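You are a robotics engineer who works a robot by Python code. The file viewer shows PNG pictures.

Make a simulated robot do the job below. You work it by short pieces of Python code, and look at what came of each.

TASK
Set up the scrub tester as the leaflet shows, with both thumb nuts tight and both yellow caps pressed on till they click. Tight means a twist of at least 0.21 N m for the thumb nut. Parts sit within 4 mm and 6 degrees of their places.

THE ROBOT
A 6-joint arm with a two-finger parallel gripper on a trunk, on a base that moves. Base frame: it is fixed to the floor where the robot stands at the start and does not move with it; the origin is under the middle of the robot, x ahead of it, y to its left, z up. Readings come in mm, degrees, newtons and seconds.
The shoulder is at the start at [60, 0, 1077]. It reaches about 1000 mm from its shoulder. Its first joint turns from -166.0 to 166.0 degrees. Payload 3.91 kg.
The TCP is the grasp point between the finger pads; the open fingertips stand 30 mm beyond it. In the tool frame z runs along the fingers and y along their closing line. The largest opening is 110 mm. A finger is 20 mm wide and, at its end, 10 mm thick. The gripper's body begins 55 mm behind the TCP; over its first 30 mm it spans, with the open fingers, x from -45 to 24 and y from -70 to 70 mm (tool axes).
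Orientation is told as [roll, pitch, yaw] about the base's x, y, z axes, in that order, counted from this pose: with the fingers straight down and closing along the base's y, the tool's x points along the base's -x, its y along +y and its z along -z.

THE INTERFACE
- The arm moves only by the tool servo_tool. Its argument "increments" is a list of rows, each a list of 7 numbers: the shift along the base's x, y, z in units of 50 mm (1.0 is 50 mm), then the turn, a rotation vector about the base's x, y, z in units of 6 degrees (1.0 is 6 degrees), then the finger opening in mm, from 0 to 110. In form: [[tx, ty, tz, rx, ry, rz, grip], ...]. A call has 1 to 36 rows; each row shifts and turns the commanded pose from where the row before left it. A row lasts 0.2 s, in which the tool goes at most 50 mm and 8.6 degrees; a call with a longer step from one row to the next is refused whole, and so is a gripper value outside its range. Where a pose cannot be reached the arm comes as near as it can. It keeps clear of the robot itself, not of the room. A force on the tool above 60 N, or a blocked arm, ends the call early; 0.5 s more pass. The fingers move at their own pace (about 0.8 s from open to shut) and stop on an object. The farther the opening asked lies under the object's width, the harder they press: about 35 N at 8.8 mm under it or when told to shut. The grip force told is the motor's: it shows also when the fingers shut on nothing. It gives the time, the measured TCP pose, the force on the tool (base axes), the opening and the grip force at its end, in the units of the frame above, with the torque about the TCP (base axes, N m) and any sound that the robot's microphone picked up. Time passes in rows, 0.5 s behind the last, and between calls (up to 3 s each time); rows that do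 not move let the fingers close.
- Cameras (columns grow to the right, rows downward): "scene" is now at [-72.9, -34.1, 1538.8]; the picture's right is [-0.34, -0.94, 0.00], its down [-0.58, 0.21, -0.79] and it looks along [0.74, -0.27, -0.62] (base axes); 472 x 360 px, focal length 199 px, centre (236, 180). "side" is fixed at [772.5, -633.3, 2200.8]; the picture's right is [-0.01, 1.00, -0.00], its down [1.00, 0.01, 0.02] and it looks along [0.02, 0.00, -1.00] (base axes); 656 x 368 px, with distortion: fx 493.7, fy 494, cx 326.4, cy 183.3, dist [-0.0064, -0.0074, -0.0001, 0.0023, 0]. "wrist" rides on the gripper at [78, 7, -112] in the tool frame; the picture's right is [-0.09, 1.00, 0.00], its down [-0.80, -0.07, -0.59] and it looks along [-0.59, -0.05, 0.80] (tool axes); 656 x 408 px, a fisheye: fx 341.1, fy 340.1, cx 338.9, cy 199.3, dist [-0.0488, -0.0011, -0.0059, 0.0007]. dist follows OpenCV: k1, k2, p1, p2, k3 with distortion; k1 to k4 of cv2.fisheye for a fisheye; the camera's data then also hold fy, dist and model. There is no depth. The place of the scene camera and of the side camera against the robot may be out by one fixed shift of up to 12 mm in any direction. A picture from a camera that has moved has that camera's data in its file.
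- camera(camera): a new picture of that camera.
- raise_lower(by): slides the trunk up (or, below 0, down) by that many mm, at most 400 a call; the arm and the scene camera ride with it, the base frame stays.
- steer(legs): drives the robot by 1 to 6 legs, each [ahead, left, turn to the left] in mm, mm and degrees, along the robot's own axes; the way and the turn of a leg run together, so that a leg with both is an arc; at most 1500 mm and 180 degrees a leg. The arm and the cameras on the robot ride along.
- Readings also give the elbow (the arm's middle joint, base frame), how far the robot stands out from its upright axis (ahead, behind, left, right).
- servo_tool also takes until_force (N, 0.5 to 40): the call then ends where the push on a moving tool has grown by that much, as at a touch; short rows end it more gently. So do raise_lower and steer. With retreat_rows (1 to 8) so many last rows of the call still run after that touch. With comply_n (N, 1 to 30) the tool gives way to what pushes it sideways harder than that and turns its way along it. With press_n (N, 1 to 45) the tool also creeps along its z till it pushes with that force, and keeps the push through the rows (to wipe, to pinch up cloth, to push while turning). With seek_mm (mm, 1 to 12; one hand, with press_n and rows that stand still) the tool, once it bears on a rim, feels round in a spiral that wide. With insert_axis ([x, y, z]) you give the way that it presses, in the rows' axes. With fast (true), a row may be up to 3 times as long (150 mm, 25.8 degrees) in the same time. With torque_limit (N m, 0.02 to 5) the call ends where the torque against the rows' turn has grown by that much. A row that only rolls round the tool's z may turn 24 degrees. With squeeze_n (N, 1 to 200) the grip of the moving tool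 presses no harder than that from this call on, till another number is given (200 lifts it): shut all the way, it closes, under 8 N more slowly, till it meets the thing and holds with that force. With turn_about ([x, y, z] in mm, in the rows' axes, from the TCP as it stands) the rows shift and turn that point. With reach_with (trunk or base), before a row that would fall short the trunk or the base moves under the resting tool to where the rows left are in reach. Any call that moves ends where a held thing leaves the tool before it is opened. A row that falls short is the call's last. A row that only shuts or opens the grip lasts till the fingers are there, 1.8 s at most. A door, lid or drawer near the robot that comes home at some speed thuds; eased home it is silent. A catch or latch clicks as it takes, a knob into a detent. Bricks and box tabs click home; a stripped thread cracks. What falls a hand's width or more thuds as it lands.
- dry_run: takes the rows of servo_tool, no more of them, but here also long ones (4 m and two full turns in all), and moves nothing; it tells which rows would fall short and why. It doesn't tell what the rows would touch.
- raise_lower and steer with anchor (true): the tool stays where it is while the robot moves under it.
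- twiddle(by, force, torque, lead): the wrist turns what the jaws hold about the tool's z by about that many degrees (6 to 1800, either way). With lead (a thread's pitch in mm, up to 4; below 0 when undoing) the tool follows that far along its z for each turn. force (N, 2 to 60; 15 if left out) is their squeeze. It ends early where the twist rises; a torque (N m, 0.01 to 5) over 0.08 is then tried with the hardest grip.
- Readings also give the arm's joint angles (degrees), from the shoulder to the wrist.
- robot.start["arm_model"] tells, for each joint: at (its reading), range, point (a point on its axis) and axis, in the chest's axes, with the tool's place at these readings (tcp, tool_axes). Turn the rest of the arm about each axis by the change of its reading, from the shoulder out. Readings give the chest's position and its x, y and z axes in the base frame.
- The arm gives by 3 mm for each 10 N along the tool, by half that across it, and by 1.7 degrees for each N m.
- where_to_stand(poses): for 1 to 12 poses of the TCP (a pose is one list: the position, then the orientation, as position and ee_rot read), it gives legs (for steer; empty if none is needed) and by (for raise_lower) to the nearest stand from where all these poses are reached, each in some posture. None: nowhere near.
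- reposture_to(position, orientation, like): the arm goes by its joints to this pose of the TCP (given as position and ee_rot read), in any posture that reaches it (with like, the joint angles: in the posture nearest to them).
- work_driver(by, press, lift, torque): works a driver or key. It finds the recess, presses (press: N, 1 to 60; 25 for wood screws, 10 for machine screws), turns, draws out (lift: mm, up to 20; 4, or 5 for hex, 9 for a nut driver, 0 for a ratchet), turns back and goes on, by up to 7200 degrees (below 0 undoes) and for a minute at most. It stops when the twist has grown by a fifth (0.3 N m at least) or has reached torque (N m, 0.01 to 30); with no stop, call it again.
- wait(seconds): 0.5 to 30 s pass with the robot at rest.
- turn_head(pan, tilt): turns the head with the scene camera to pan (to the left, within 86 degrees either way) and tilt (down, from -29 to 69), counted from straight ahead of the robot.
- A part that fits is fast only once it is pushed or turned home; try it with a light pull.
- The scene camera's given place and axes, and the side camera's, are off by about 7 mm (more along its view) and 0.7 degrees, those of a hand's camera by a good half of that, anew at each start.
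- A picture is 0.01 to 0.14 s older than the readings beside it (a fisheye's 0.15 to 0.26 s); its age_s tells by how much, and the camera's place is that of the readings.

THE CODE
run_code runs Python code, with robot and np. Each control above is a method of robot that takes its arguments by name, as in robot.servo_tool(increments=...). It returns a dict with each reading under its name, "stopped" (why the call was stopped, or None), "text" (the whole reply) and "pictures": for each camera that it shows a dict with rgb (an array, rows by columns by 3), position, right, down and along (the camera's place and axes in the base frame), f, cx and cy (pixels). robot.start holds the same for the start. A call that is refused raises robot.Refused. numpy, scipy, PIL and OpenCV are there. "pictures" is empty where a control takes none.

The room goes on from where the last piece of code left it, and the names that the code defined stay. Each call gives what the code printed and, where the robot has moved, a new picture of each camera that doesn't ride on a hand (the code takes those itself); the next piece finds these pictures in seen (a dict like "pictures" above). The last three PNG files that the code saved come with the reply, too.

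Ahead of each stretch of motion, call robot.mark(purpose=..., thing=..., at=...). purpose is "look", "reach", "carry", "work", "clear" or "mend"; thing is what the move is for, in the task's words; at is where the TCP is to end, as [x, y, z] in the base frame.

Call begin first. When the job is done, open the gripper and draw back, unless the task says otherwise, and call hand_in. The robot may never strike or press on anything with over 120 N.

Request:
begin()

```text
The code runs in /workdir/runs/start0.
time_s: 0.0
position: [487.2, 137.6, 1116.3]
ee_rot: [0.1, 0.0, 0.0]
contact_force: [-0.3, 0.1, 0.6]
ft_torque: [-0.02, 0.02, -0.03]
finger_gap: 109.9
finger_force: 0.1
joint angles: [-26.1, 23.0, 0.0, 86.9, 0.0, 70.1, 26.1]
elbow: [170.1, 53.7, 1494.7]
trunk travel left (down, up): [-492.0, 48.0]
robot x, y, heading: [-1.9, 3.3, 0.0]
stands out: [535.0, 280.0, 280.0, 280.0]
chest position: [0.5, 0.9, 1077.2]
chest axes: [[1.0, 0.0, -0.0007], [0.0, 1.0, -0.0005], [0.0007, 0.0005, 1.0]]
head pan, tilt: [-20.0, 38.2]
at 0 s; pictures: scene, side
```

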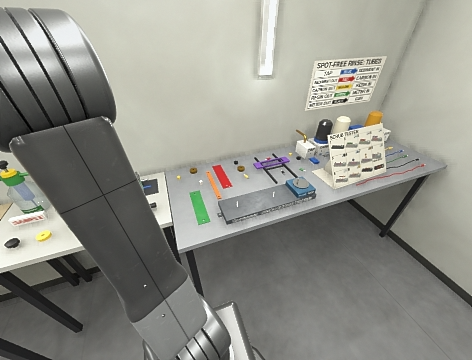

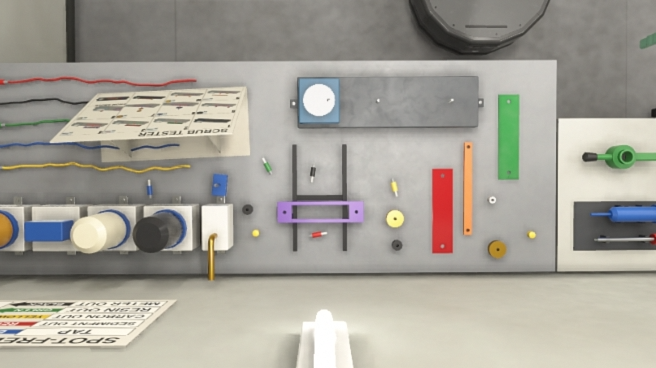

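```python
import cv2, json
from PIL import Image
print(robot.start.keys())
print(robot.start['arm_model'])
for k,v in robot.start['pictures'].items():
    print(k,{a:b for a,b in v.items() if a!='rgb'})
def save(im,name,box=None,s=1):
    if isinstance(im,dict): im=im['rgb']
    im=np.asarray(im).astype(np.uint8)
    if box: im=im[box[1]:box[3],box[0]:box[2]]
    if s!=1: im=cv2.resize(im,None,fx=s,fy=s,interpolation=cv2.INTER_CUBIC)
    Image.fromarray(im).save(name)
P0=robot.start['pictures']
save(P0['scene'],'a.png',(160,100,460,240),5)
save(P0['side'],'b.png',(220,50,570,280),4)
w=robot.camera(camera='wrist'); print(w['text'])
save(w['pictures']['wrist'],'c.png',None,2)
print({a:b for a,b in w['pictures']['wrist'].items() if a!='rgb'})
```

```text
dict_keys(['stopped', 'text', 'time_s', 'position', 'ee_rot', 'contact_force', 'ft_torque', 'finger_gap', 'finger_force', 'joint angles', 'elbow', 'trunk travel left (down, up)', 'robot x, y, heading', 'stands out', 'chest position', 'chest axes', 'head pan, tilt', 'pictures', 'arm_model'])
{'at': [-26.15, 22.99, 0.0, 86.95, 0.0, 70.07, 26.14], 'range': [[-164.0, 164.0], [-84.0, 118.0], [0.0, 0.0], [2.0, 152.0], [-164.0, 164.0], [-115.0, 115.0], [-172.0, 172.0]], 'point': [[59.3, -0.5, -179.8], [59.2, -0.5, 0.2], [104.3, 21.6, 119.0], [168.3, 53.0, 415.7], [250.3, 93.2, 329.5], [485.6, 136.3, 246.2], [485.7, 136.3, 176.2]], 'axis': [[0.0007, 0.0005, -1.0], [-0.4407, 0.8976, 0.0001], [0.0, 0.0, 0.0], [-0.4407, 0.8976, 0.0001], [0.8441, 0.4145, -0.3401], [-0.4407, 0.8976, 0.0001], [0.0008, 0.0005, -1.0]], 'slides': [False, False, False, False, False, False, False], 'tcp': [485.8, 136.4, 41.2], 'tool_axes': [[-1.0, -0.0001, -0.0008], [-0.0001, 1.0, 0.0005], [0.0008, 0.0005, -1.0]]}
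scene {'position': array([ -72.9,  -34.1, 1538.8]), 'right': array([-3.414e-01, -9.399e-01,  7.000e-04]), 'down': array([-0.582 ,  0.2108, -0.7854]), 'along': array([ 0.7381, -0.2686, -0.619 ]), 'f': 198.9, 'cx': 236.0, 'cy': 180.0, 'age_s': 0.025}
wrist {'position': array([ 409.8,  144.2, 1230.1]), 'right': array([ 0.0886,  0.996 , -0.0012]), 'down': array([ 0.801 , -0.0705,  0.5946]), 'along': array([ 0.5921, -0.0537, -0.8041]), 'f': 341.1, 'cx': 338.9, 'cy': 199.3, 'fy': 340.1, 'dist': array([-0.0488, -0.0011, -0.0059,  0.0007]), 'model': 'fisheye', 'age_s': 0.225}
side {'position': array([ 772.5, -633.3, 2200.8]), 'right': array([-1.220e-02,  9.999e-01, -1.000e-04]), 'down': array([0.9996, 0.0122, 0.0247]), 'along': array([ 2.470e-02,  2.000e-04, -9.997e-01]), 'f': 493.7, 'cx': 326.4, 'cy': 183.3, 'fy': 494.0, 'dist': array([-0.0064, -0.0074, -0.0001,  0.0023,  0.    ]), 'model': 'radial', 'age_s': 0.079}
taken
{'position': array([ 409.8,  144.2, 1230.1]), 'right': array([ 0.0886,  0.996 , -0.0012]), 'down': array([ 0.801 , -0.0705,  0.5946]), 'along': array([ 0.5921, -0.0537, -0.8041]), 'f': 341.1, 'cx': 338.9, 'cy': 199.3, 'fy': 340.1, 'dist': array([-0.0488, -0.0011, -0.0059,  0.0007]), 'model': 'fisheye', 'age_s': 0.225}
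at 0 s; pictures: a.png, b.png, c.png
```

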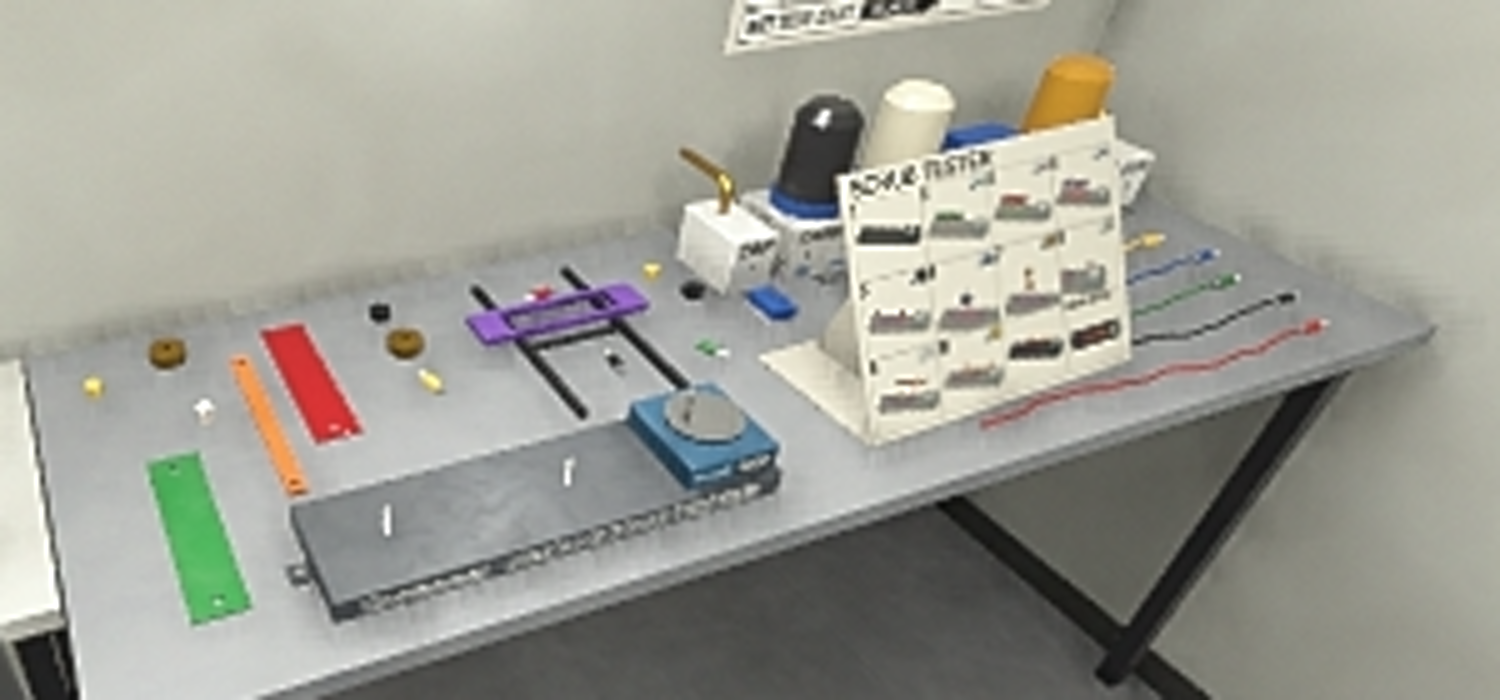

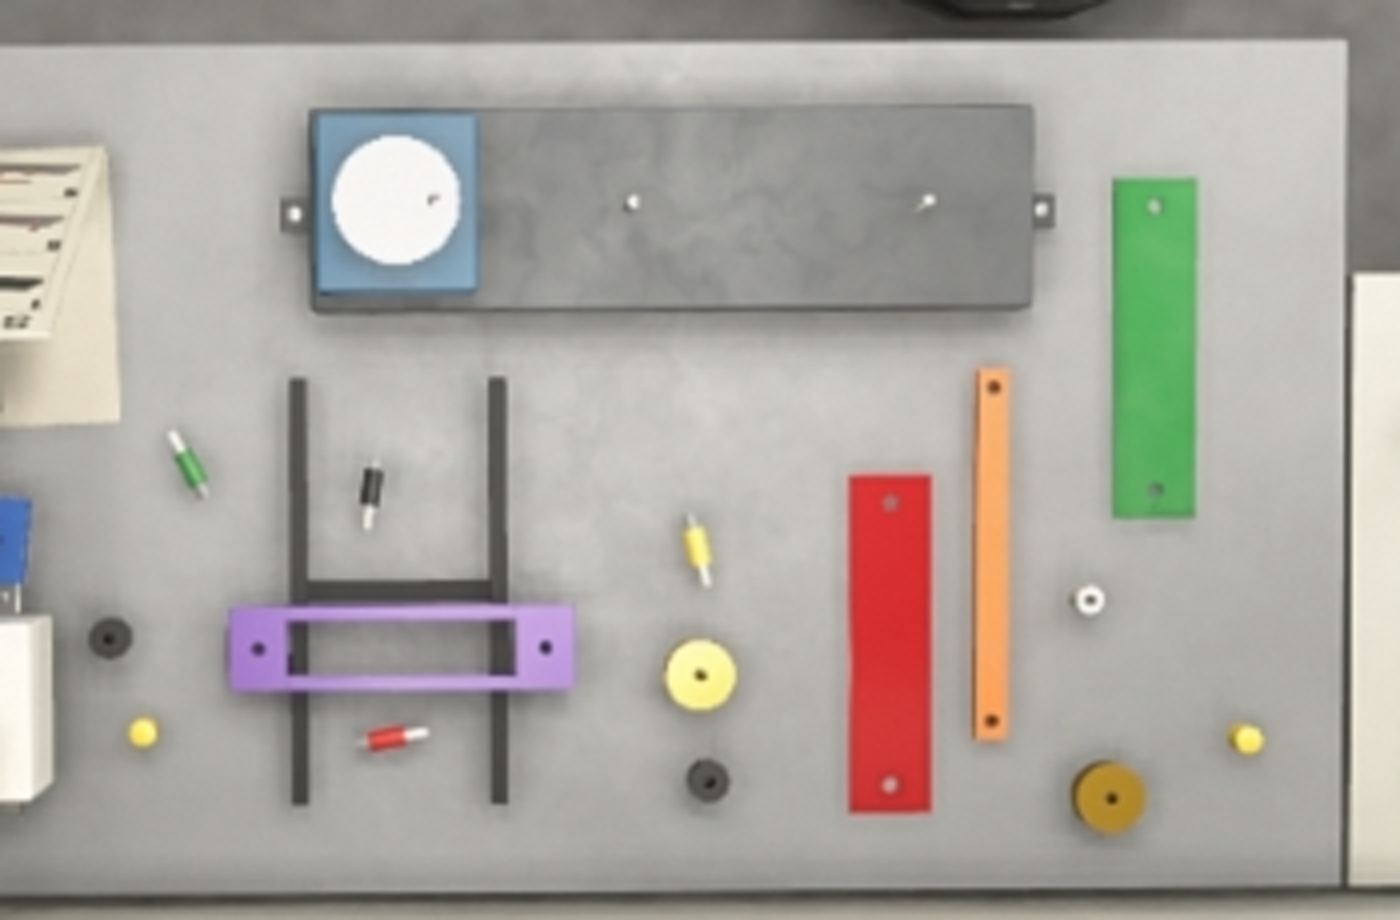

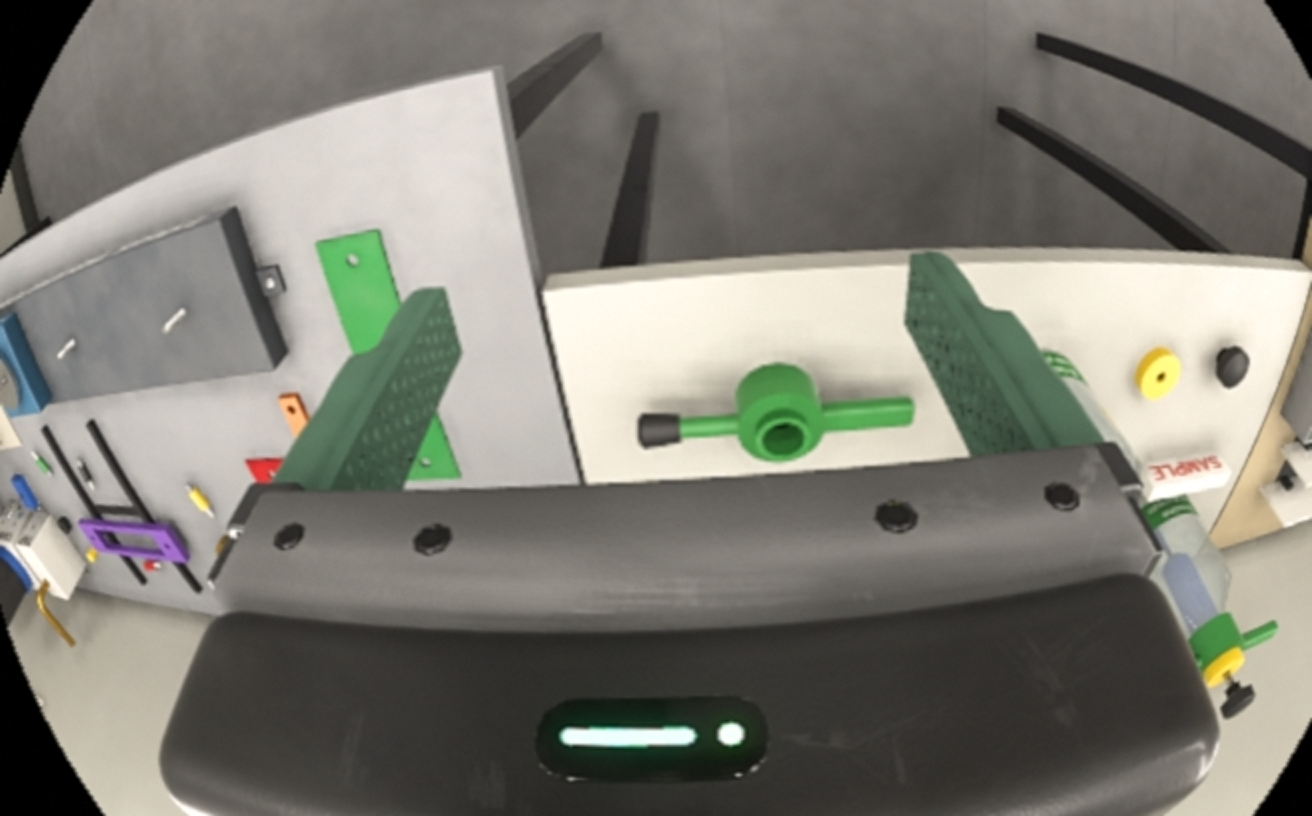

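```python
from scipy.spatial.transform import Rotation as Rot
from scipy.optimize import least_squares
np.set_printoptions(precision=2,suppress=True,linewidth=160)
def camR(c):
    M=np.array([c['right'],c['down'],c['along']],float).T
    u,s,vt=np.linalg.svd(M); return u@vt
def camK(c): return np.array([[c['f'],0,c['cx']],[0,c.get('fy',c['f']),c['cy']],[0,0,1.]])
def ray(c,uv):
    uv=np.array(uv,float).reshape(-1,1,2); K=camK(c)
    if c.get('model')=='fisheye': n=cv2.fisheye.undistortPoints(uv,K,np.array(c['dist'],float))
    elif c.get('model')=='radial': n=cv2.undistortPoints(uv,K,np.array(c['dist'],float))
    else: n=cv2.undistortPoints(uv,K,None)
    n=n.reshape(-1,2); d=np.c_[n,np.ones(len(n))]@camR(c).T
    d/=np.linalg.norm(d,axis=1)[:,None]
    return d[0] if len(d)==1 else d
def proj(c,P):
    P=np.array(P,float).reshape(-1,3); q=(P-c['position'])@camR(c); K=camK(c)
    if c.get('model')=='fisheye':
        r=np.hypot(q[:,0],q[:,1])+1e-12; th=np.arctan2(r,q[:,2]); k=c['dist']
        td=th*(1+k[0]*th**2+k[1]*th**4+k[2]*th**6+k[3]*th**8)
        o=np.c_[K[0,0]*td*q[:,0]/r+K[0,2],K[1,1]*td*q[:,1]/r+K[1,2]]
    else:
        x=q[:,0]/q[:,2]; y=q[:,1]/q[:,2]
        if 'dist' in c:
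            k1,k2,p1,p2,k3=c['dist']; r2=x*x+y*y; s=1+k1*r2+k2*r2**2+k3*r2**3
            x,y=x*s+2*p1*x*y+p2*(r2+2*x*x), y*s+p1*(r2+2*y*y)+2*p2*x*y
        o=np.c_[K[0,0]*x+K[0,2],K[1,1]*y+K[1,2]]
    return o[0] if len(o)==1 else o
def onz(c,uv,z):
    d=np.atleast_2d(ray(c,uv)); p=np.array(c['position']); o=p+d*((z-p[2])/d[:,2])[:,None]
    return o[0] if len(o)==1 else o
def tri(*obs):
    A=np.zeros((3,3));b=np.zeros(3)
    for c,uv in obs:
        d=ray(c,uv); M=np.eye(3)-np.outer(d,d); A+=M; b+=M@c['position']
    p=np.linalg.solve(A,b)
    e=[np.linalg.norm(np.cross(p-c['position'],ray(c,uv))) for c,uv in obs]
    return p,np.array(e)
S0,D0,W0=P0['scene'],P0['side'],w['pictures']['wrist']
fa=lambda u,v:(160+(u+.5)/5-.5,100+(v+.5)/5-.5)
fb=lambda u,v:(220+(u+.5)/4-.5,50+(v+.5)/4-.5)
fc=lambda u,v:((u+.5)/2-.5,(v+.5)/2-.5)
for n,a,b,c in [('green hole near',(219,601),(1154,206),(352,260)),('green hole far',(174,467),(1155,490),(426,462)),('red near',(334,428),(890,502),None),('orange near',(296,483),(994,386),(291,408)),
  ('studL top',(389,507),(929,200),(184,311)),('studR top',(570,459),(633,201),(74,342)),('capL',(94,385),(1247,739),None),('capR',(652,269),(143,732),None),('disc',(706,412),(396,199),None),('base nl',(333,603),(1032,105),(219,215)),('base fl',(291,508),(1032,305),(273,369)),('purple',(558,310),(402,648),(134,540))]:
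    print(n,tri((S0,fa(*a)),(D0,fb(*b))), tri((W0,fc(*c)),(D0,fb(*b))) if c else '')
for n,a,b in [('leaf TL',(839,176),(232,135)),('leaf TR',(1112,115),(50,142)),('leaf BL',(871,443),(246,87)),('leaf BR',(1130,360),(97,94))]:
    print(n,tri((S0,fa(*a)),(D0,b)))
save(D0,'a.png',(40,75,260,165),6)
```

```text
green hole near (array([ 571.31, -111.59,  793.98]), array([9.46, 9.46])) (array([ 572.16, -120.25,  798.08]), array([4.18, 4.18]))
green hole far (array([ 772.67, -107.07,  797.58]), array([10.11, 10.11])) (array([ 771.66, -116.41,  802.26]), array([3.4, 3.4]))
red near (array([ 783.91, -295.37,  792.38]), array([8.95, 8.95])) 
orange near (array([ 700.57, -225.23,  799.83]), array([8.63, 8.63])) (array([ 699.6 , -233.35,  805.18]), array([2.74, 2.74]))
studL top (array([ 578.59, -287.66,  854.9 ]), array([8.76, 8.76])) (array([ 573.81, -288.06,  829.76]), array([3.14, 3.14]))
studR top (array([ 582.4 , -488.96,  854.18]), array([8.63, 8.63])) (array([ 576.88, -492.32,  827.3 ]), array([3.38, 3.38]))
capL (array([947.65, -41.55, 803.64]), array([8.57, 8.57])) 
capR (array([ 953.42, -826.65,  806.94]), array([7.38, 7.38])) 
disc (array([ 585.13, -650.93,  870.91]), array([7.41, 7.41])) 
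base nl (array([ 507.67, -207.95,  822.78]), array([10.17, 10.17])) (array([ 505.01, -216.02,  820.7 ]), array([2.16, 2.16]))
base fl (array([ 645.01, -205.26,  819.71]), array([8.9, 8.9])) (array([ 644.24, -214.58,  826.88]), array([2.47, 2.47]))
purple (array([ 891.12, -642.75,  815.28]), array([8.32, 8.32])) (array([ 889.81, -648.13,  810.6 ]), array([3.29, 3.29]))
leaf TL (array([ 695.64, -847.76, 1063.49]), array([5.25, 5.25]))
leaf TR (array([  716.28, -1268.8 ,  1066.82]), array([4.29, 4.29]))
leaf BL (array([ 542.66, -858.62,  801.28]), array([6.78, 6.78]))
leaf BR (array([  565.14, -1284.9 ,   798.55]), array([4.64, 4.64]))
at 0 s; pictures: a.png
```

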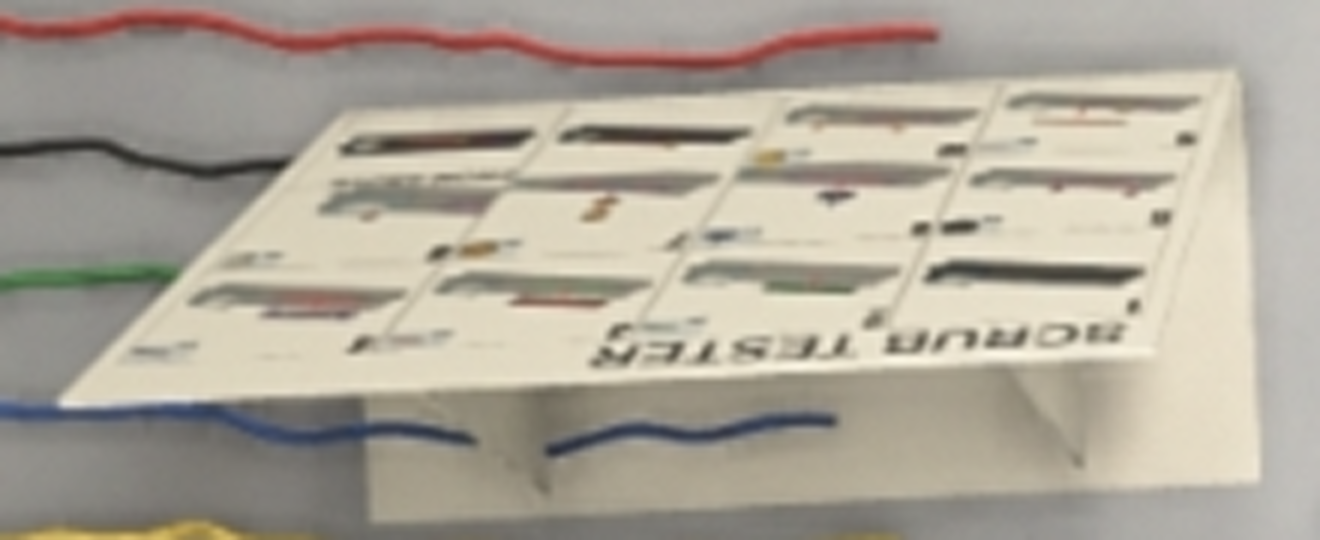

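```python
pts={'capL':(1247,739),'capR':(143,732),'wL':(1111,798),'wR':(701,675),'nutM':(709,781),'nutR':(109,638),'spacer':(1090,599),'purple':(402,648),'tableNL':(1346,41),'tableN':(0,43),'tableFL':(1346,885)}
for k,v in pts.items(): print(k,onz(D0,fb(*v),800 if 'table' in k else 812))
print('blue',onz(D0,(219.5,186),820))
print('base',onz(D0,(480,54),300),onz(D0,(480,54),0))
poses=[[950,-50,830,0,0,0],[990,-145,830,0,0,0],[950,-828,830,0,0,0],[815,-935,830,0,0,0],[980,-430,830,0,0,0],[575,-390,860,0,0,90],[575,-390,860,0,0,-90],[950,-50,930,0,0,0],[990,-145,930,0,0,0]]
r=robot.where_to_stand(poses=poses); print(r['text'])
save(D0,'a.png',(380,0,580,80),6)
save(S0,'b.png',(120,200,472,360),4)
save(D0,'c.png',(190,150,290,250),10)
```

```text
capL [943.75 -53.93 812.  ]
capR [ 948.48 -831.94  812.  ]
wL [ 986.61 -148.82  812.  ]
wR [ 903.25 -438.98  812.  ]
nutM [ 978.06 -432.19  812.  ]
nutR [ 882.36 -856.49  812.  ]
spacer [ 846.36 -166.51  812.  ]
purple [ 886.82 -649.74  812.  ]
tableNL [451.18   9.88 800.  ]
tableN [ 463.58 -939.31  800.  ]
tableFL [1048.69   23.98  800.  ]
blue [ 817.84 -932.57  820.  ]
base [317.87 -52.1  300.  ] [246.12  39.63   0.  ]
legs: [[525.0, -525.0, 0.0]]
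by: -300.0
at 0 s; pictures: scene, side, a.png, b.png, c.png
```

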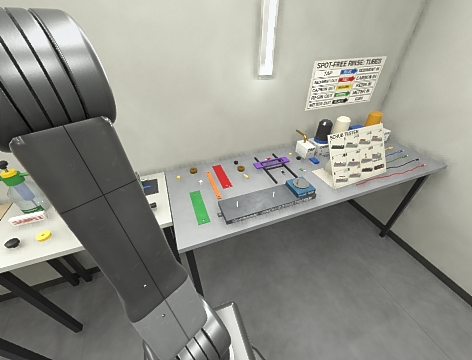

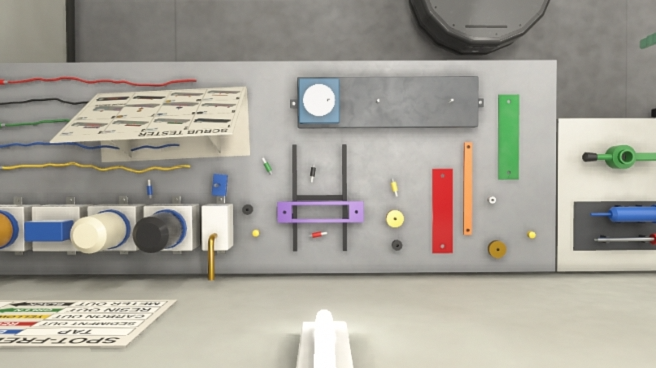

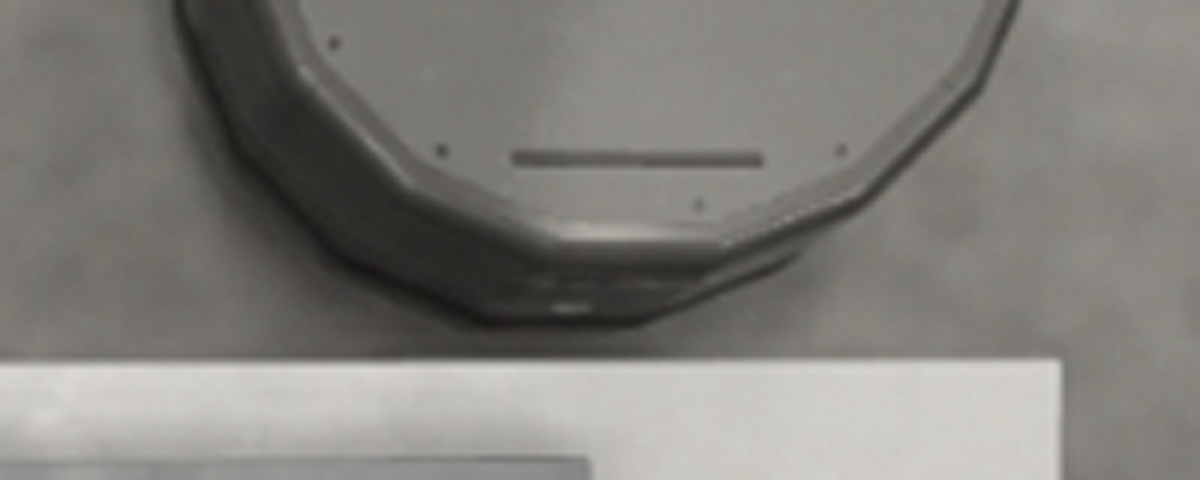

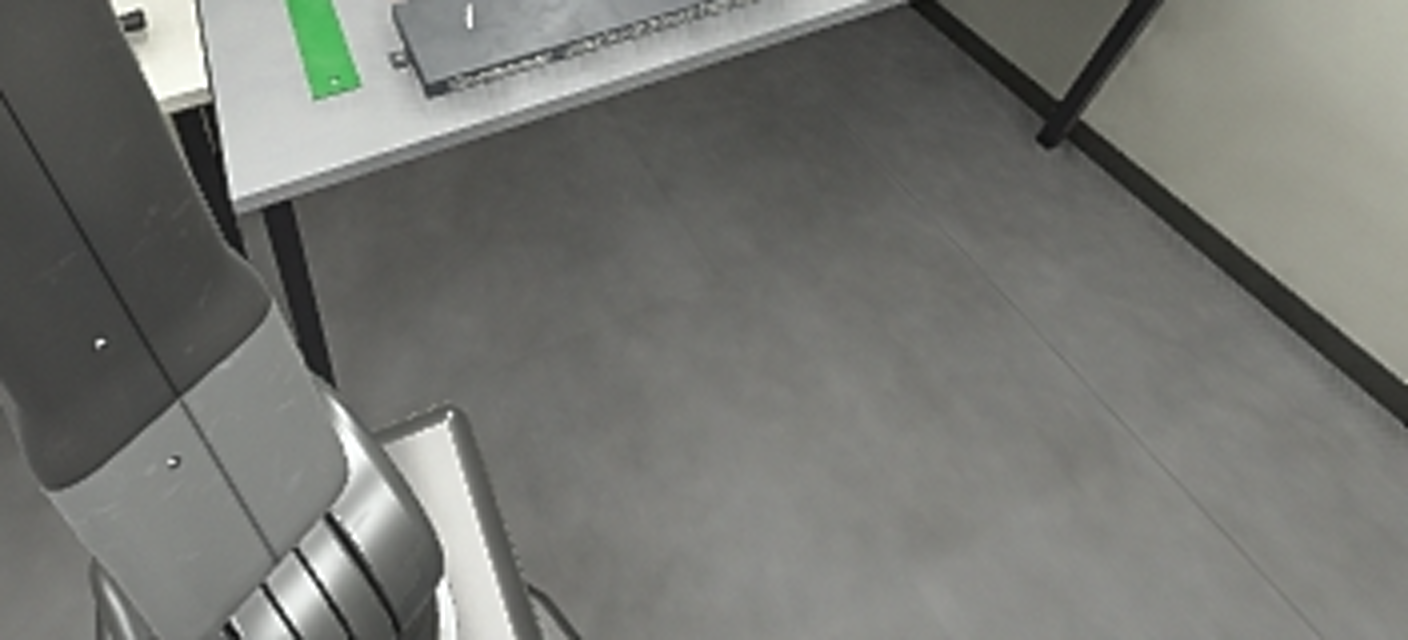

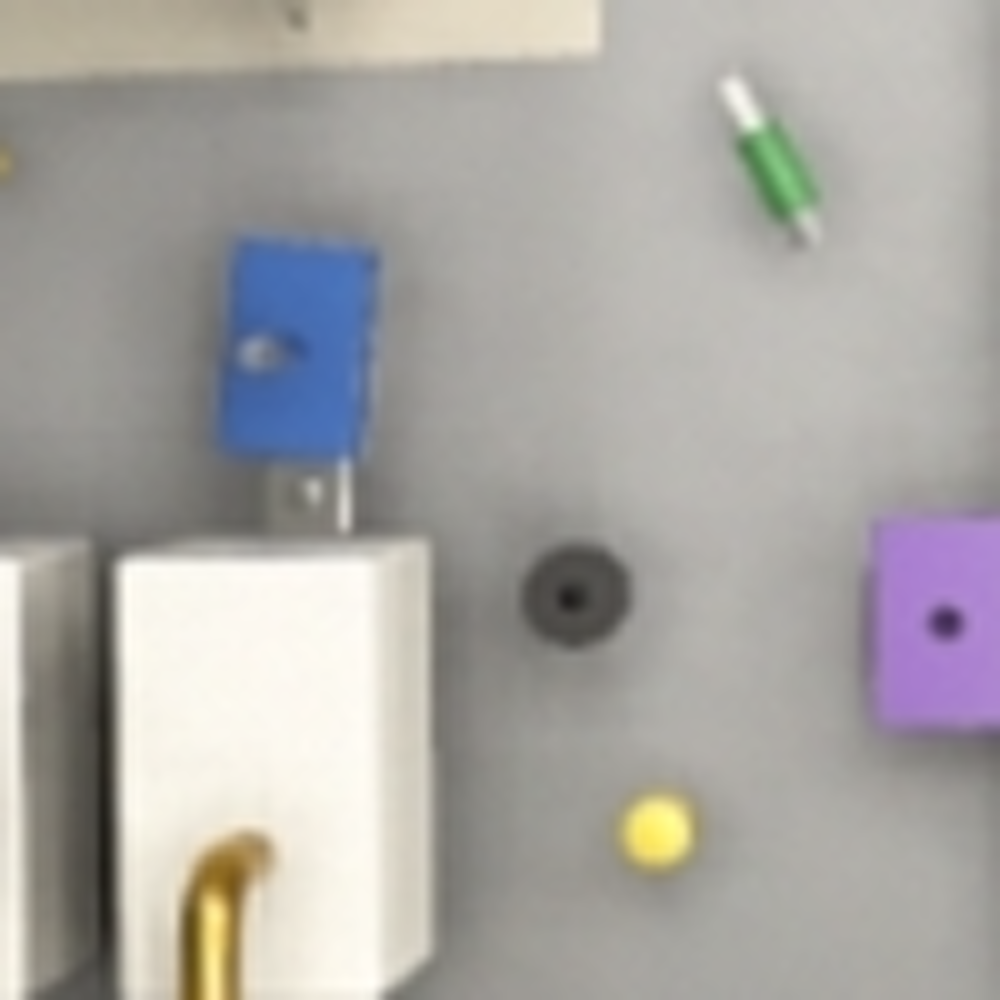

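```python
AM=robot.start['arm_model']
q0=np.array(AM['at']); JP=np.array(AM['point']); JA=np.array(AM['axis']); RNG=np.array(AM['range'])
R0=np.diag([-1.,1,-1])
def Rof(rpy): return Rot.from_euler('xyz',rpy,degrees=True).as_matrix()@R0
def rpyof(R): return Rot.from_matrix(R@R0.T).as_euler('xyz',degrees=True)
def fk(q):
    R=np.eye(3);t=np.zeros(3);pts=[]
    for i in range(7):
        pts.append(R@JP[i]+t)
        if i==2: continue
        a=JA[i]/np.linalg.norm(JA[i]); Ri=Rot.from_rotvec(a*np.radians(q[i]-q0[i])).as_matrix()
        t=R@(JP[i]-Ri@JP[i])+t; R=R@Ri
    return R@np.array(AM['tcp'])+t, R@np.array(AM['tool_axes']).T, np.array(pts)
idx=[0,1,3,4,5,6]
def ik(p,R,chest,qs=None):
    qs=q0.copy() if qs is None else np.array(qs,float)
    p=np.array(p,float)-np.array(chest)
    def f(x):
        q=qs.copy();q[idx]=x;a,b,_=fk(q)
        return np.r_[a-p,300*Rot.from_matrix(b@R.T).as_rotvec()]
    s=least_squares(f,np.clip(qs[idx],RNG[idx,0]+.1,RNG[idx,1]-.1),bounds=(RNG[idx,0],RNG[idx,1]))
    q=qs.copy();q[idx]=s.x
    return q,np.linalg.norm(s.fun),fk(q)[2]+chest
print('platform corner',onz(S0,(233,301),897),onz(S0,(233,301),860),onz(S0,(233,301),800),onz(S0,(233,301),700))
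print('legs',onz(S0,(382,236),0),onz(S0,(189,252),770))
for ch in ([170,-450,1077],[230,-450,1077],[260,-450,1077],[260,-450,1120]):
    print(ch)
    for p in poses+[[815,-935,900,0,0,0],[575,-620,880,0,0,0],[575,-490,860,0,0,0]]:
        q,e,pp=ik(p[:3],Rof(p[3:]),ch); print(p,q.round(0),round(e,1),pp[3].round(0),pp[5].round(0))
```

```text
platform corner [ 154.82 -107.92  897.  ] [ 167.95 -112.17  860.  ] [ 189.24 -119.07  800.  ] [ 224.72 -130.58  700.  ]
legs [  520.18 -1682.06     0.  ] [444.53  -8.71 770.  ]
[170, -450, 1077]
[950, -50, 830, 0, 0, 0] [-34.  92.   0.   2.  -0.  83.  34.] 28.8 [ 588. -210. 1111.] [ 920.  -67. 1036.]
[990, -145, 830, 0, 0, 0] [-27.  92.   0.   2.  -0.  83.  27.] 24.8 [ 615. -257. 1111.] [ 962. -156. 1036.]
[950, -828, 830, 0, 0, 0] [ 23.  92.   0.   2.  -0.  84. -23.] 19.7 [ 627. -619. 1111.] [ 929. -817. 1036.]
[815, -935, 830, 0, 0, 0] [ 35.  84.   0.  21.  -0.  75. -35.] 0.0 [ 576. -691. 1175.] [ 815. -935. 1035.]
[980, -430, 830, 0, 0, 0] [-7. 82.  0. 25. -0. 73.  7.] 0.0 [ 645. -403. 1188.] [ 980. -430. 1035.]
[575, -390, 860, 0, 0, 90] [-21.  44.   0. 115.  -0.  21. -69.] 0.0 [ 477. -357. 1420.] [ 575. -390. 1065.]
[575, -390, 860, 0, 0, -90] [-21.  44.   0. 115.  -0.  21. 111.] 0.0 [ 477. -357. 1420.] [ 575. -390. 1065.]
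[950, -50, 930, 0, 0, 0] [-34.  85.   0.   2.  -0.  90.  34.] 29.5 [ 582. -215. 1164.] [ 919.  -67. 1133.]
[990, -145, 930, 0, 0, 0] [-27.  85.   0.   2.  -0.  90.  27.] 25.6 [ 608. -261. 1164.] [ 961. -156. 1133.]
[815, -935, 900, 0, 0, 0] [ 35.  78.   0.  21.  -0.  80. -35.] 0.0 [ 567. -684. 1214.] [ 815. -935. 1105.]
[575, -620, 880, 0, 0, 0] [ 16.  43.   0. 109.  -0.  28. -16.] 0.0 [ 474. -523. 1427.] [ 575. -620. 1085.]
[575, -490, 860, 0, 0, 0] [ -4.  44.   0. 116.  -0.  20.   4.] 0.0 [ 493. -431. 1420.] [ 575. -490. 1065.]
[230, -450, 1077]
[950, -50, 830, 0, 0, 0] [-36.  87.   0.  15.   0.  79.  36.] 0.0 [ 634. -200. 1153.] [ 950.  -50. 1035.]
[990, -145, 830, 0, 0, 0] [-28.  85.   0.  19.  -0.  76.  28.] 0.0 [ 661. -249. 1168.] [ 990. -145. 1035.]
[950, -828, 830, 0, 0, 0] [ 25.  84.   0.  21.  -0.  76. -25.] 0.0 [ 672. -628. 1173.] [ 950. -828. 1035.]
[815, -935, 830, 0, 0, 0] [ 37.  76.   0.  39.  -0.  65. -37.] 0.0 [ 611. -697. 1230.] [ 815. -935. 1035.]
[980, -430, 830, 0, 0, 0] [-7. 73.  0. 46. -0. 61.  7.] 0.0 [ 682. -402. 1252.] [ 980. -430. 1035.]
[575, -390, 860, 0, 0, 90] [-25.  43.   0. 125.  -0.  13. -65.] 0.0 [ 520. -344. 1427.] [ 575. -390. 1065.]
[575, -390, 860, 0, 0, -90] [-25.  43.   0. 125.  -0.  13. 115.] 0.0 [ 520. -344. 1427.] [ 575. -390. 1065.]
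[950, -50, 930, 0, 0, 0] [-36.  79.   0.  14.   0.  87.  36.] 0.0 [ 623. -207. 1206.] [ 950.  -50. 1135.]
[990, -145, 930, 0, 0, 0] [-28.  77.   0.  18.  -0.  84.  28.] 0.0 [ 648. -256. 1221.] [ 990. -145. 1135.]
[815, -935, 900, 0, 0, 0] [ 37.  70.   0.  39.  -0.  71. -37.] 0.0 [ 597. -686. 1270.] [ 815. -935. 1105.]
[575, -620, 880, 0, 0, 0] [ 19.  40.   0. 118.  -0.  22. -19.] 0.0 [ 515. -530. 1438.] [ 575. -620. 1085.]
[575, -490, 860, 0, 0, 0] [ -5.  43.   0. 125.  -0.  12.   5.] 0.0 [ 543. -428. 1428.] [ 575. -490. 1065.]
[260, -450, 1077]
[950, -50, 830, 0, 0, 0] [-37.  81.   0.  27.   0.  72.  37.] 0.0 [ 650. -197. 1193.] [ 950.  -50. 1035.]
[990, -145, 830, 0, 0, 0] [-30.  79.   0.  31.  -0.  70.  30.] 0.0 [ 679. -247. 1206.] [ 990. -145. 1035.]
[950, -828, 830, 0, 0, 0] [ 26.  79.   0.  32.  -0.  69. -26.] 0.0 [ 691. -630. 1208.] [ 950. -828. 1035.]
[815, -935, 830, 0, 0, 0] [ 39.  73.   0.  45.  -0.  62. -39.] 0.0 [ 628. -700. 1250.] [ 815. -935. 1035.]
[980, -430, 830, 0, 0, 0] [-7. 69.  0. 54. -0. 57.  7.] 0.0 [ 701. -401. 1275.] [ 980. -430. 1035.]
[575, -390, 860, 0, 0, 90] [-28.  42.   0. 129.  -0.   8. -62.] 0.0 [ 543. -333. 1428.] [ 575. -390. 1065.]
[575, -390, 860, 0, 0, -90] [-28.  42.   0. 129.  -0.   8. 118.] 0.0 [ 543. -333. 1428.] [ 575. -390. 1065.]
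[950, -50, 930, 0, 0, 0] [-37.  74.   0.  26.   0.  80.  37.] 0.0 [ 636. -208. 1247.] [ 950.  -50. 1135.]
[990, -145, 930, 0, 0, 0] [-30.  72.   0.  30.  -0.  78.  30.] 0.0 [ 661. -257. 1259.] [ 990. -145. 1135.]
[815, -935, 900, 0, 0, 0] [ 39.  67.   0.  45.  -0.  67. -39.] 0.0 [ 612. -688. 1290.] [ 815. -935. 1105.]
[575, -620, 880, 0, 0, 0] [ 21.  39.   0. 122.  -0.  19. -21.] 0.0 [ 536. -535. 1442.] [ 575. -620. 1085.]
[575, -490, 860, 0, 0, 0] [ -6.  42.   0. 130.  -0.   7.   6.] 0.0 [ 571. -425. 1428.] [ 575. -490. 1065.]
[260, -450, 1120]
[950, -50, 830, 0, 0, 0] [-37.  85.   0.  25.   0.  70.  37.] 0.0 [ 656. -193. 1207.] [ 950.  -50. 1035.]
[990, -145, 830, 0, 0, 0] [-30.  83.   0.  29.  -0.  67.  30.] 0.0 [ 686. -243. 1220.] [ 990. -145. 1035.]
[950, -828, 830, 0, 0, 0] [ 26.  83.   0.  30.  -0.  67. -26.] 0.0 [ 698. -634. 1222.] [ 950. -828. 1035.]
[815, -935, 830, 0, 0, 0] [ 39.  77.   0.  44.  -0.  59. -39.] 0.0 [ 637. -707. 1264.] [ 815. -935. 1035.]
[980, -430, 830, 0, 0, 0] [-7. 74.  0. 53. -0. 53.  7.] 0.0 [ 714. -399. 1290.] [ 980. -430. 1035.]
[575, -390, 860, 0, 0, 90] [-28.  52.   0. 128.   1.  -0. -63.] 0.0 [ 592. -308. 1425.] [ 575. -390. 1065.]
[575, -390, 860, 0, 0, -90] [-28.  52.   0. 128.   2.  -0. 116.] 0.0 [ 592. -308. 1425.] [ 575. -390. 1065.]
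[950, -50, 930, 0, 0, 0] [-37.  77.   0.  27.   0.  76.  37.] 0.0 [ 642. -204. 1269.] [ 950.  -50. 1135.]
[990, -145, 930, 0, 0, 0] [-30.  75.   0.  31.  -0.  74.  30.] 0.0 [ 669. -252. 1282.] [ 990. -145. 1135.]
[815, -935, 900, 0, 0, 0] [ 39.  71.   0.  46.  -0.  64. -39.] 0.0 [ 622. -695. 1309.] [ 815. -935. 1105.]
[575, -620, 880, 0, 0, 0] [ 21.  47.   0. 122.  -0.  11. -21.] 0.0 [ 583. -553. 1448.] [ 575. -620. 1085.]
[575, -490, 860, 0, 0, 0] [ -6.  52.   0. 128.   5.  -0.   1.] 0.0 [ 625. -420. 1425.] [ 575. -490. 1065.]
at 0 s; pictures: none, as the robot has not moved
```

```python
robot.mark(purpose='reach',thing='scrub tester',at=[717,-335,1116])
r=robot.steer(legs=[[230,-473,0]]); print(r['text'])
last=r
WP=[]
def snap(tag,st=None):
    st=st or last
    c=robot.camera(camera='wrist')['pictures']['wrist']
    c['tag']=tag;c['tcp']=np.array(st['position'],float);c['rot']=np.array(st['ee_rot'],float);c['gap']=st['finger_gap']
    WP.append(c);return c
W1=snap('arrive'); save(W1,'a.png',None,2)
```

```text
time_s: 3.2
position: [716.7, -337.0, 1117.8]
ee_rot: [-0.1, 0.2, -0.3]
contact_force: [1.0, -0.1, -1.4]
ft_torque: [-0.02, 0.01, -0.01]
finger_gap: 109.9
finger_force: 0.0
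joint angles: [-26.2, 23.0, 0.0, 86.9, 0.0, 70.1, 26.2]
elbow: [400.0, -418.2, 1492.4]
trunk travel left (down, up): [-492.0, 48.0]
robot x, y, heading: [230.1, -470.7, -0.4]
stands out: [535.0, 280.0, 280.0, 280.0]
chest position: [229.8, -471.0, 1077.0]
chest axes: [[1.0, -0.0059, -0.0007], [0.0059, 1.0, -0.0008], [0.0007, 0.0008, 1.0]]
head pan, tilt: [-20.0, 38.2]
at 3 s; pictures: scene, side, a.png
```

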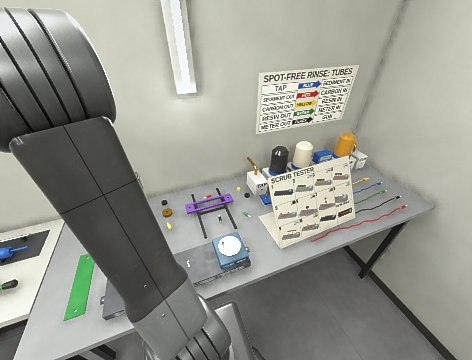

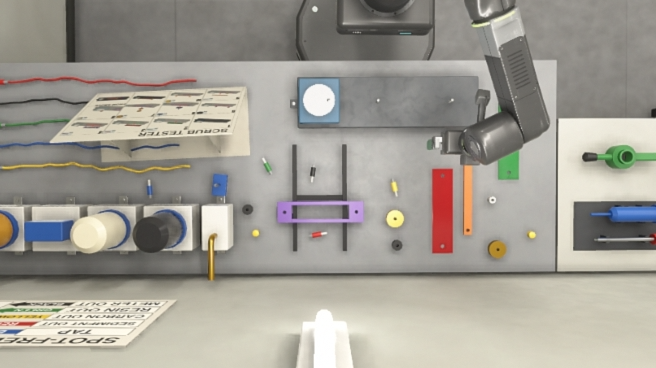

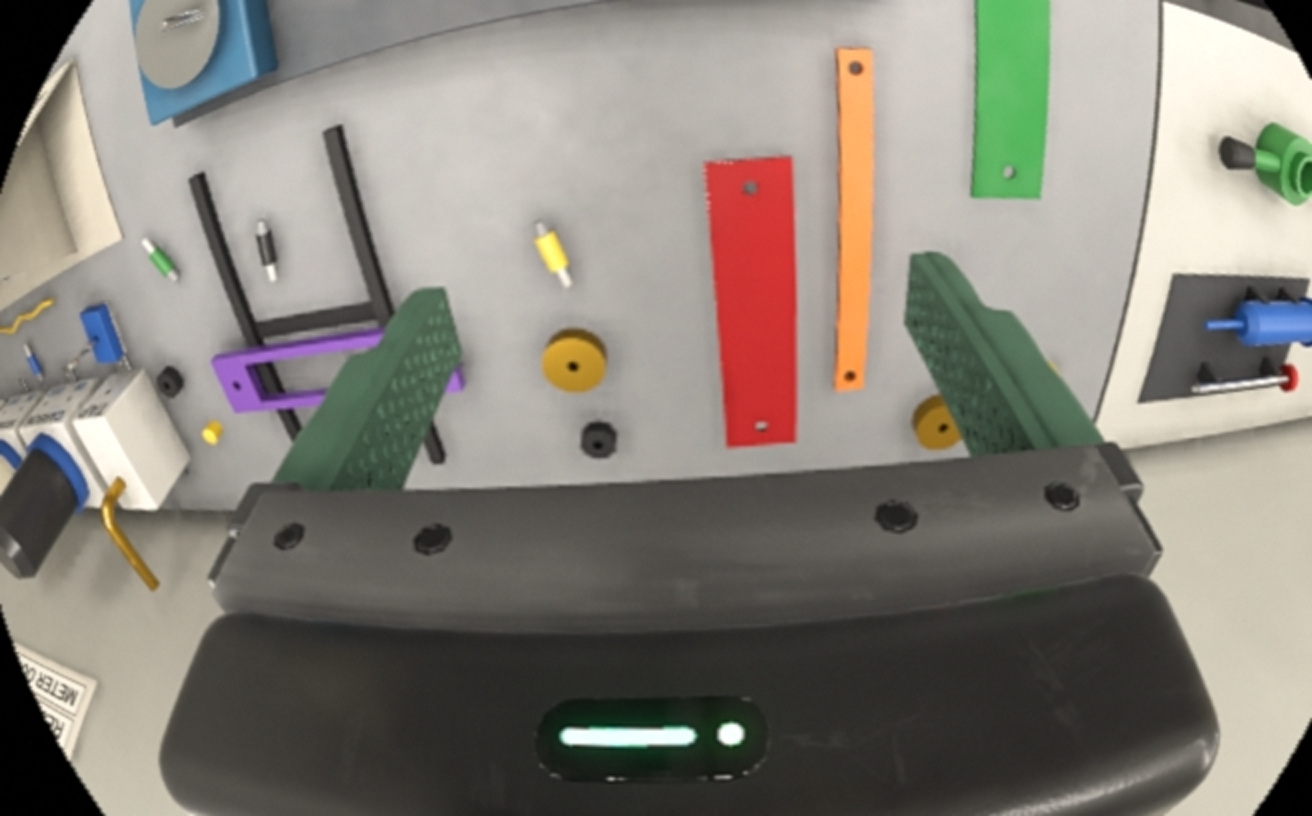

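```python
S1,D1=seen['scene'],seen['side']
from scipy.spatial.transform import Slerp
def cur(): return np.array(last['position'],float),Rof(last['ee_rot'])
GR=[110.]
def plan(wps,grip=None,v=42,wv=7.5,start=None,blend=30,ease=True,gfrac=(0,0.7)):
    """wps: list of (pos, rpy or R or None). smooth path -> rows"""
    p,R=start or cur()
    Ps=[p];Rs=[R]
    for a,b in wps:
        Ps.append(np.array(a,float)); Rs.append(Rs[-1] if b is None else (Rof(b) if np.ndim(b)==1 else b))
    cost=[max(np.linalg.norm(Ps[i+1]-Ps[i])/v,np.degrees(Rot.from_matrix(Rs[i+1]@Rs[i].T).magnitude())/wv,1e-3) for i in range(len(Ps)-1)]
    T=np.r_[0,np.cumsum(cost)]; Ps=np.array(Ps); sl=Slerp(T,Rot.from_matrix(np.array(Rs)))
    lin=lambda t:np.array([np.interp(t,T,Ps[:,k]) for k in range(3)])
    def pos(t):
        for i in range(1,len(T)-1):
            b=min(blend/v,cost[i-1]/2,cost[i]/2)
            if b>0 and abs(t-T[i])<b:
                s=(t-T[i]+b)/(2*b); return (1-s)**2*lin(T[i]-b)+2*s*(1-s)*Ps[i]+s*s*lin(T[i]+b)
        return lin(t)
    n=max(1,int(np.ceil(T[-1])))
    while True:
        wts=np.ones(n)
        if ease and n>=3:
            wts[0]=.5;wts[-1]=.35
            if n>=5: wts[-2]=.7
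        if wts.sum()>=T[-1]-1e-9:break
        n+=1
    ts=np.r_[0,np.cumsum(wts)]/wts.sum()*T[-1]; ts[-1]=T[-1]
    rows=[];g0=GR[0];g1=g0 if grip is None else grip
    for i in range(n):
        dp=pos(ts[i+1])-pos(ts[i]); dr=(sl(ts[i+1])*sl(ts[i]).inv()).as_rotvec(degrees=True)
        g=g1 if (i+1)/n>=gfrac[0] else g0
        rows.append([*(dp/50).tolist(),*(dr/6).tolist(),float(g)])
    return rows
def brief(r):
    print('t',r.get('time_s'),'pos',r['position'],'rot',r['ee_rot'],'F',r['contact_force'],'T',r['ft_torque'],'gap',r['finger_gap'],'gf',r['finger_force'],'q',r['joint angles'],'stopped',r['stopped'])
    known=('time_s','position','ee_rot','contact_force','ft_torque','finger_gap','finger_force','joint angles','elbow','trunk travel','robot x','stands out','chest','head pan')
    ex=[l for l in r['text'].split('\n') if not l.startswith(known)]
    if ex: print('   ',ex)
def run(rows,**kw):
    global last
    for i in range(0,len(rows),36):
        r=robot.servo_tool(increments=rows[i:i+36],**kw); last=r; GR[0]=rows[min(i+35,len(rows)-1)][6]
        if r['stopped']:break
    brief(r);return r
def go(wps,grip=None,v=42,wv=7.5,blend=30,ease=True,gfrac=(0,1),**kw): return run(plan(wps,grip,v,wv,None,blend,ease,gfrac),**kw)
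CT=np.array([78,7,-112.])
chest=np.array(last['chest position'])
C=np.array([622,-1065,920.]); n=np.array([-.866,-.045,.5])
Rl=Rof([0,-37,5]); cam=C+n*330
pl=cam-Rl@CT; print(pl,cam,Rl[:,2]); print(ik(pl,Rl,chest))
rows=plan([((540,-720,1130),[0,-18,0]),(pl,Rl)])
print(len(rows)); print(robot.dry_run(increments=rows)['text'])
def sim(rows,pr=True):
    p,R=cur();q=np.array(last['joint angles']);out=[]
    for r_ in rows:
        p=p+np.array(r_[:3])*50;R=Rot.from_rotvec(np.array(r_[3:6])*6,degrees=True).as_matrix()@R
        q,e,pp=ik(p,R,np.array(last['chest position']),q);out.append((p,R,q,pp))
        if pr:print(p.round(0),q.round(0),round(e,1),pp[3].round(0),pp[5].round(0))
    return out
o=sim(rows)
```

```text
[  466.03 -1075.52  1042.49] [  336.22 -1079.85  1085.  ] [ 0.6   0.05 -0.8 ]
(array([ 80.22,  49.54,   0.  ,  56.75,  38.51,  74.2 , -96.27]), np.float64(2.546132166363481e-13), array([[  289.1 ,  -471.5 ,   897.2 ],
       [  289.05,  -471.64,  1077.2 ],
       [  305.63,  -568.35,  1160.91],
       [  338.86,  -762.18,  1394.23],
       [  355.25,  -857.31,  1313.9 ],
       [  343.18, -1086.28,  1206.25],
       [  385.11, -1082.63,  1150.32]]))
21
every row is in reach
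[ 708. -355. 1118.] [-24.  21.   0.  89.  -0.  69.  25.] 0.0 [ 388. -427. 1496.] [ 706. -355. 1323.]
[ 691. -392. 1120.] [-21.  17.   0.  94.  -1.  66.  21.] 0.0 [ 363. -443. 1503.] [ 682. -392. 1324.]
[ 674. -429. 1121.] [-17.  14.   0.  99.  -1.  64.  17.] 0.0 [ 339. -457. 1507.] [ 659. -429. 1325.]
[ 657. -466. 1122.] [-12.  10.   0. 102.  -1.  62.  13.] 0.0 [ 316. -466. 1509.] [ 636. -466. 1326.]
[ 640. -503. 1123.] [ -6.   7.   0. 105.  -1.  60.   7.] 0.0 [ 294. -471. 1510.] [ 613. -503. 1326.]
[ 623. -540. 1124.] [  1.   5.   0. 107.   0.  58.  -0.] 0.0 [ 276. -472. 1510.] [ 589. -540. 1326.]
[ 606. -577. 1125.] [  8.   3.   0. 109.   2.  57.  -9.] 0.0 [ 264. -468. 1509.] [ 566. -577. 1327.]
[ 589. -614. 1127.] [ 16.   3.   0. 109.   4.  56. -18.] 0.0 [ 259. -463. 1509.] [ 543. -614. 1326.]
[ 572. -651. 1128.] [ 25.   3.   0. 108.   7.  56. -28.] 0.0 [ 261. -459. 1509.] [ 520. -651. 1326.]
[ 555. -688. 1129.] [ 34.   4.   0. 107.  11.  56. -39.] 0.0 [ 270. -459. 1509.] [ 497. -688. 1326.]
[ 540. -725. 1127.] [ 42.   6.   0. 105.  15.  57. -49.] 0.0 [ 285. -468. 1510.] [ 476. -725. 1322.]
[ 531. -764. 1119.] [ 49.  10.   0. 102.  19.  57. -59.] 0.0 [ 305. -490. 1509.] [ 460. -765. 1311.]
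[ 523. -802. 1110.] [ 55.  14.   0.  98.  22.  57. -67.] 0.0 [ 322. -520. 1506.] [ 445. -805. 1299.]
[ 515. -841. 1100.] [ 61.  19.   0.  94.  26.  58. -75.] 0.0 [ 334. -553. 1500.] [ 430. -844. 1287.]
[ 507. -880. 1091.] [ 65.  24.   0.  89.  29.  60. -81.] 0.0 [ 342. -589. 1491.] [ 415. -884. 1274.]
[ 499. -919. 1081.] [ 69.  29.   0.  84.  31.  62. -86.] 0.0 [ 347. -625. 1478.] [ 401. -924. 1261.]
[ 491. -957. 1072.] [ 73.  34.   0.  78.  33.  64. -90.] 0.0 [ 348. -660. 1462.] [ 386. -964. 1248.]
[ 483. -996. 1062.] [ 75.  39.   0.  72.  35.  67. -93.] 0.0 [ 347. -695. 1444.] [  372. -1004.  1234.]
[  474. -1035.  1053.] [ 78.  44.   0.  65.  37.  70. -95.] 0.0 [ 344. -728. 1422.] [  358. -1044.  1221.]
[  469. -1062.  1046.] [ 80.  48.   0.  60.  38.  73. -96.] 0.0 [ 341. -751. 1404.] [  348. -1072.  1211.]
[  466. -1076.  1042.] [ 80.  50.   0.  57.  39.  74. -96.] 0.0 [ 339. -762. 1394.] [  343. -1086.  1206.]
at 3 s; pictures: scene, side
```

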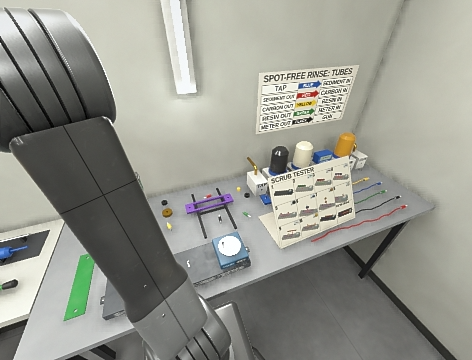

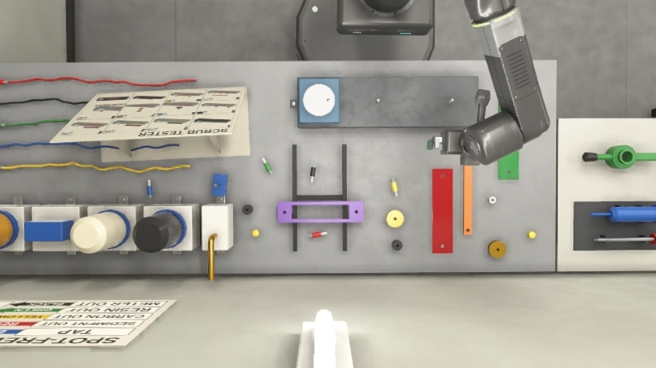

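```python
robot.mark(purpose='look',thing='leaflet',at=pl.round().tolist())
go([((570,-600,1100),[0,0,0])])
W2=snap('overTester'); save(W2,'a.png',None,2)
go([(pl,Rl)])
W3=snap('leaf1'); save(W3['rgb'][::-1,::-1],'b.png',(60,130,600,408),3)
```

```text
t 5.4 pos [570.9, -600.6, 1099.1] rot [0.1, 0.0, -0.3] F [-0.2, 0.4, -0.6] T [0.03, -0.02, -0.03] gap 109.9 gf 0.1 q [12.0, 7.0, 0.0, 109.6, 0.1, 63.4, -12.1] stopped None
    ["joints allow a turn about the tool's z of: [180.0, -160.0]"]
t 9.2 pos [464.0, -1075.1, 1041.3] rot [-0.3, -37.3, 5.2] F [0.6, -0.8, -0.3] T [0.01, 0.05, 0.01] gap 109.9 gf 0.1 q [80.1, 49.0, 0.0, 57.8, 38.9, 73.7, -97.1] stopped None
    ["joints allow a turn about the tool's z of: [270.0, -70.0]"]
at 9 s; pictures: scene, side, a.png, b.png
```

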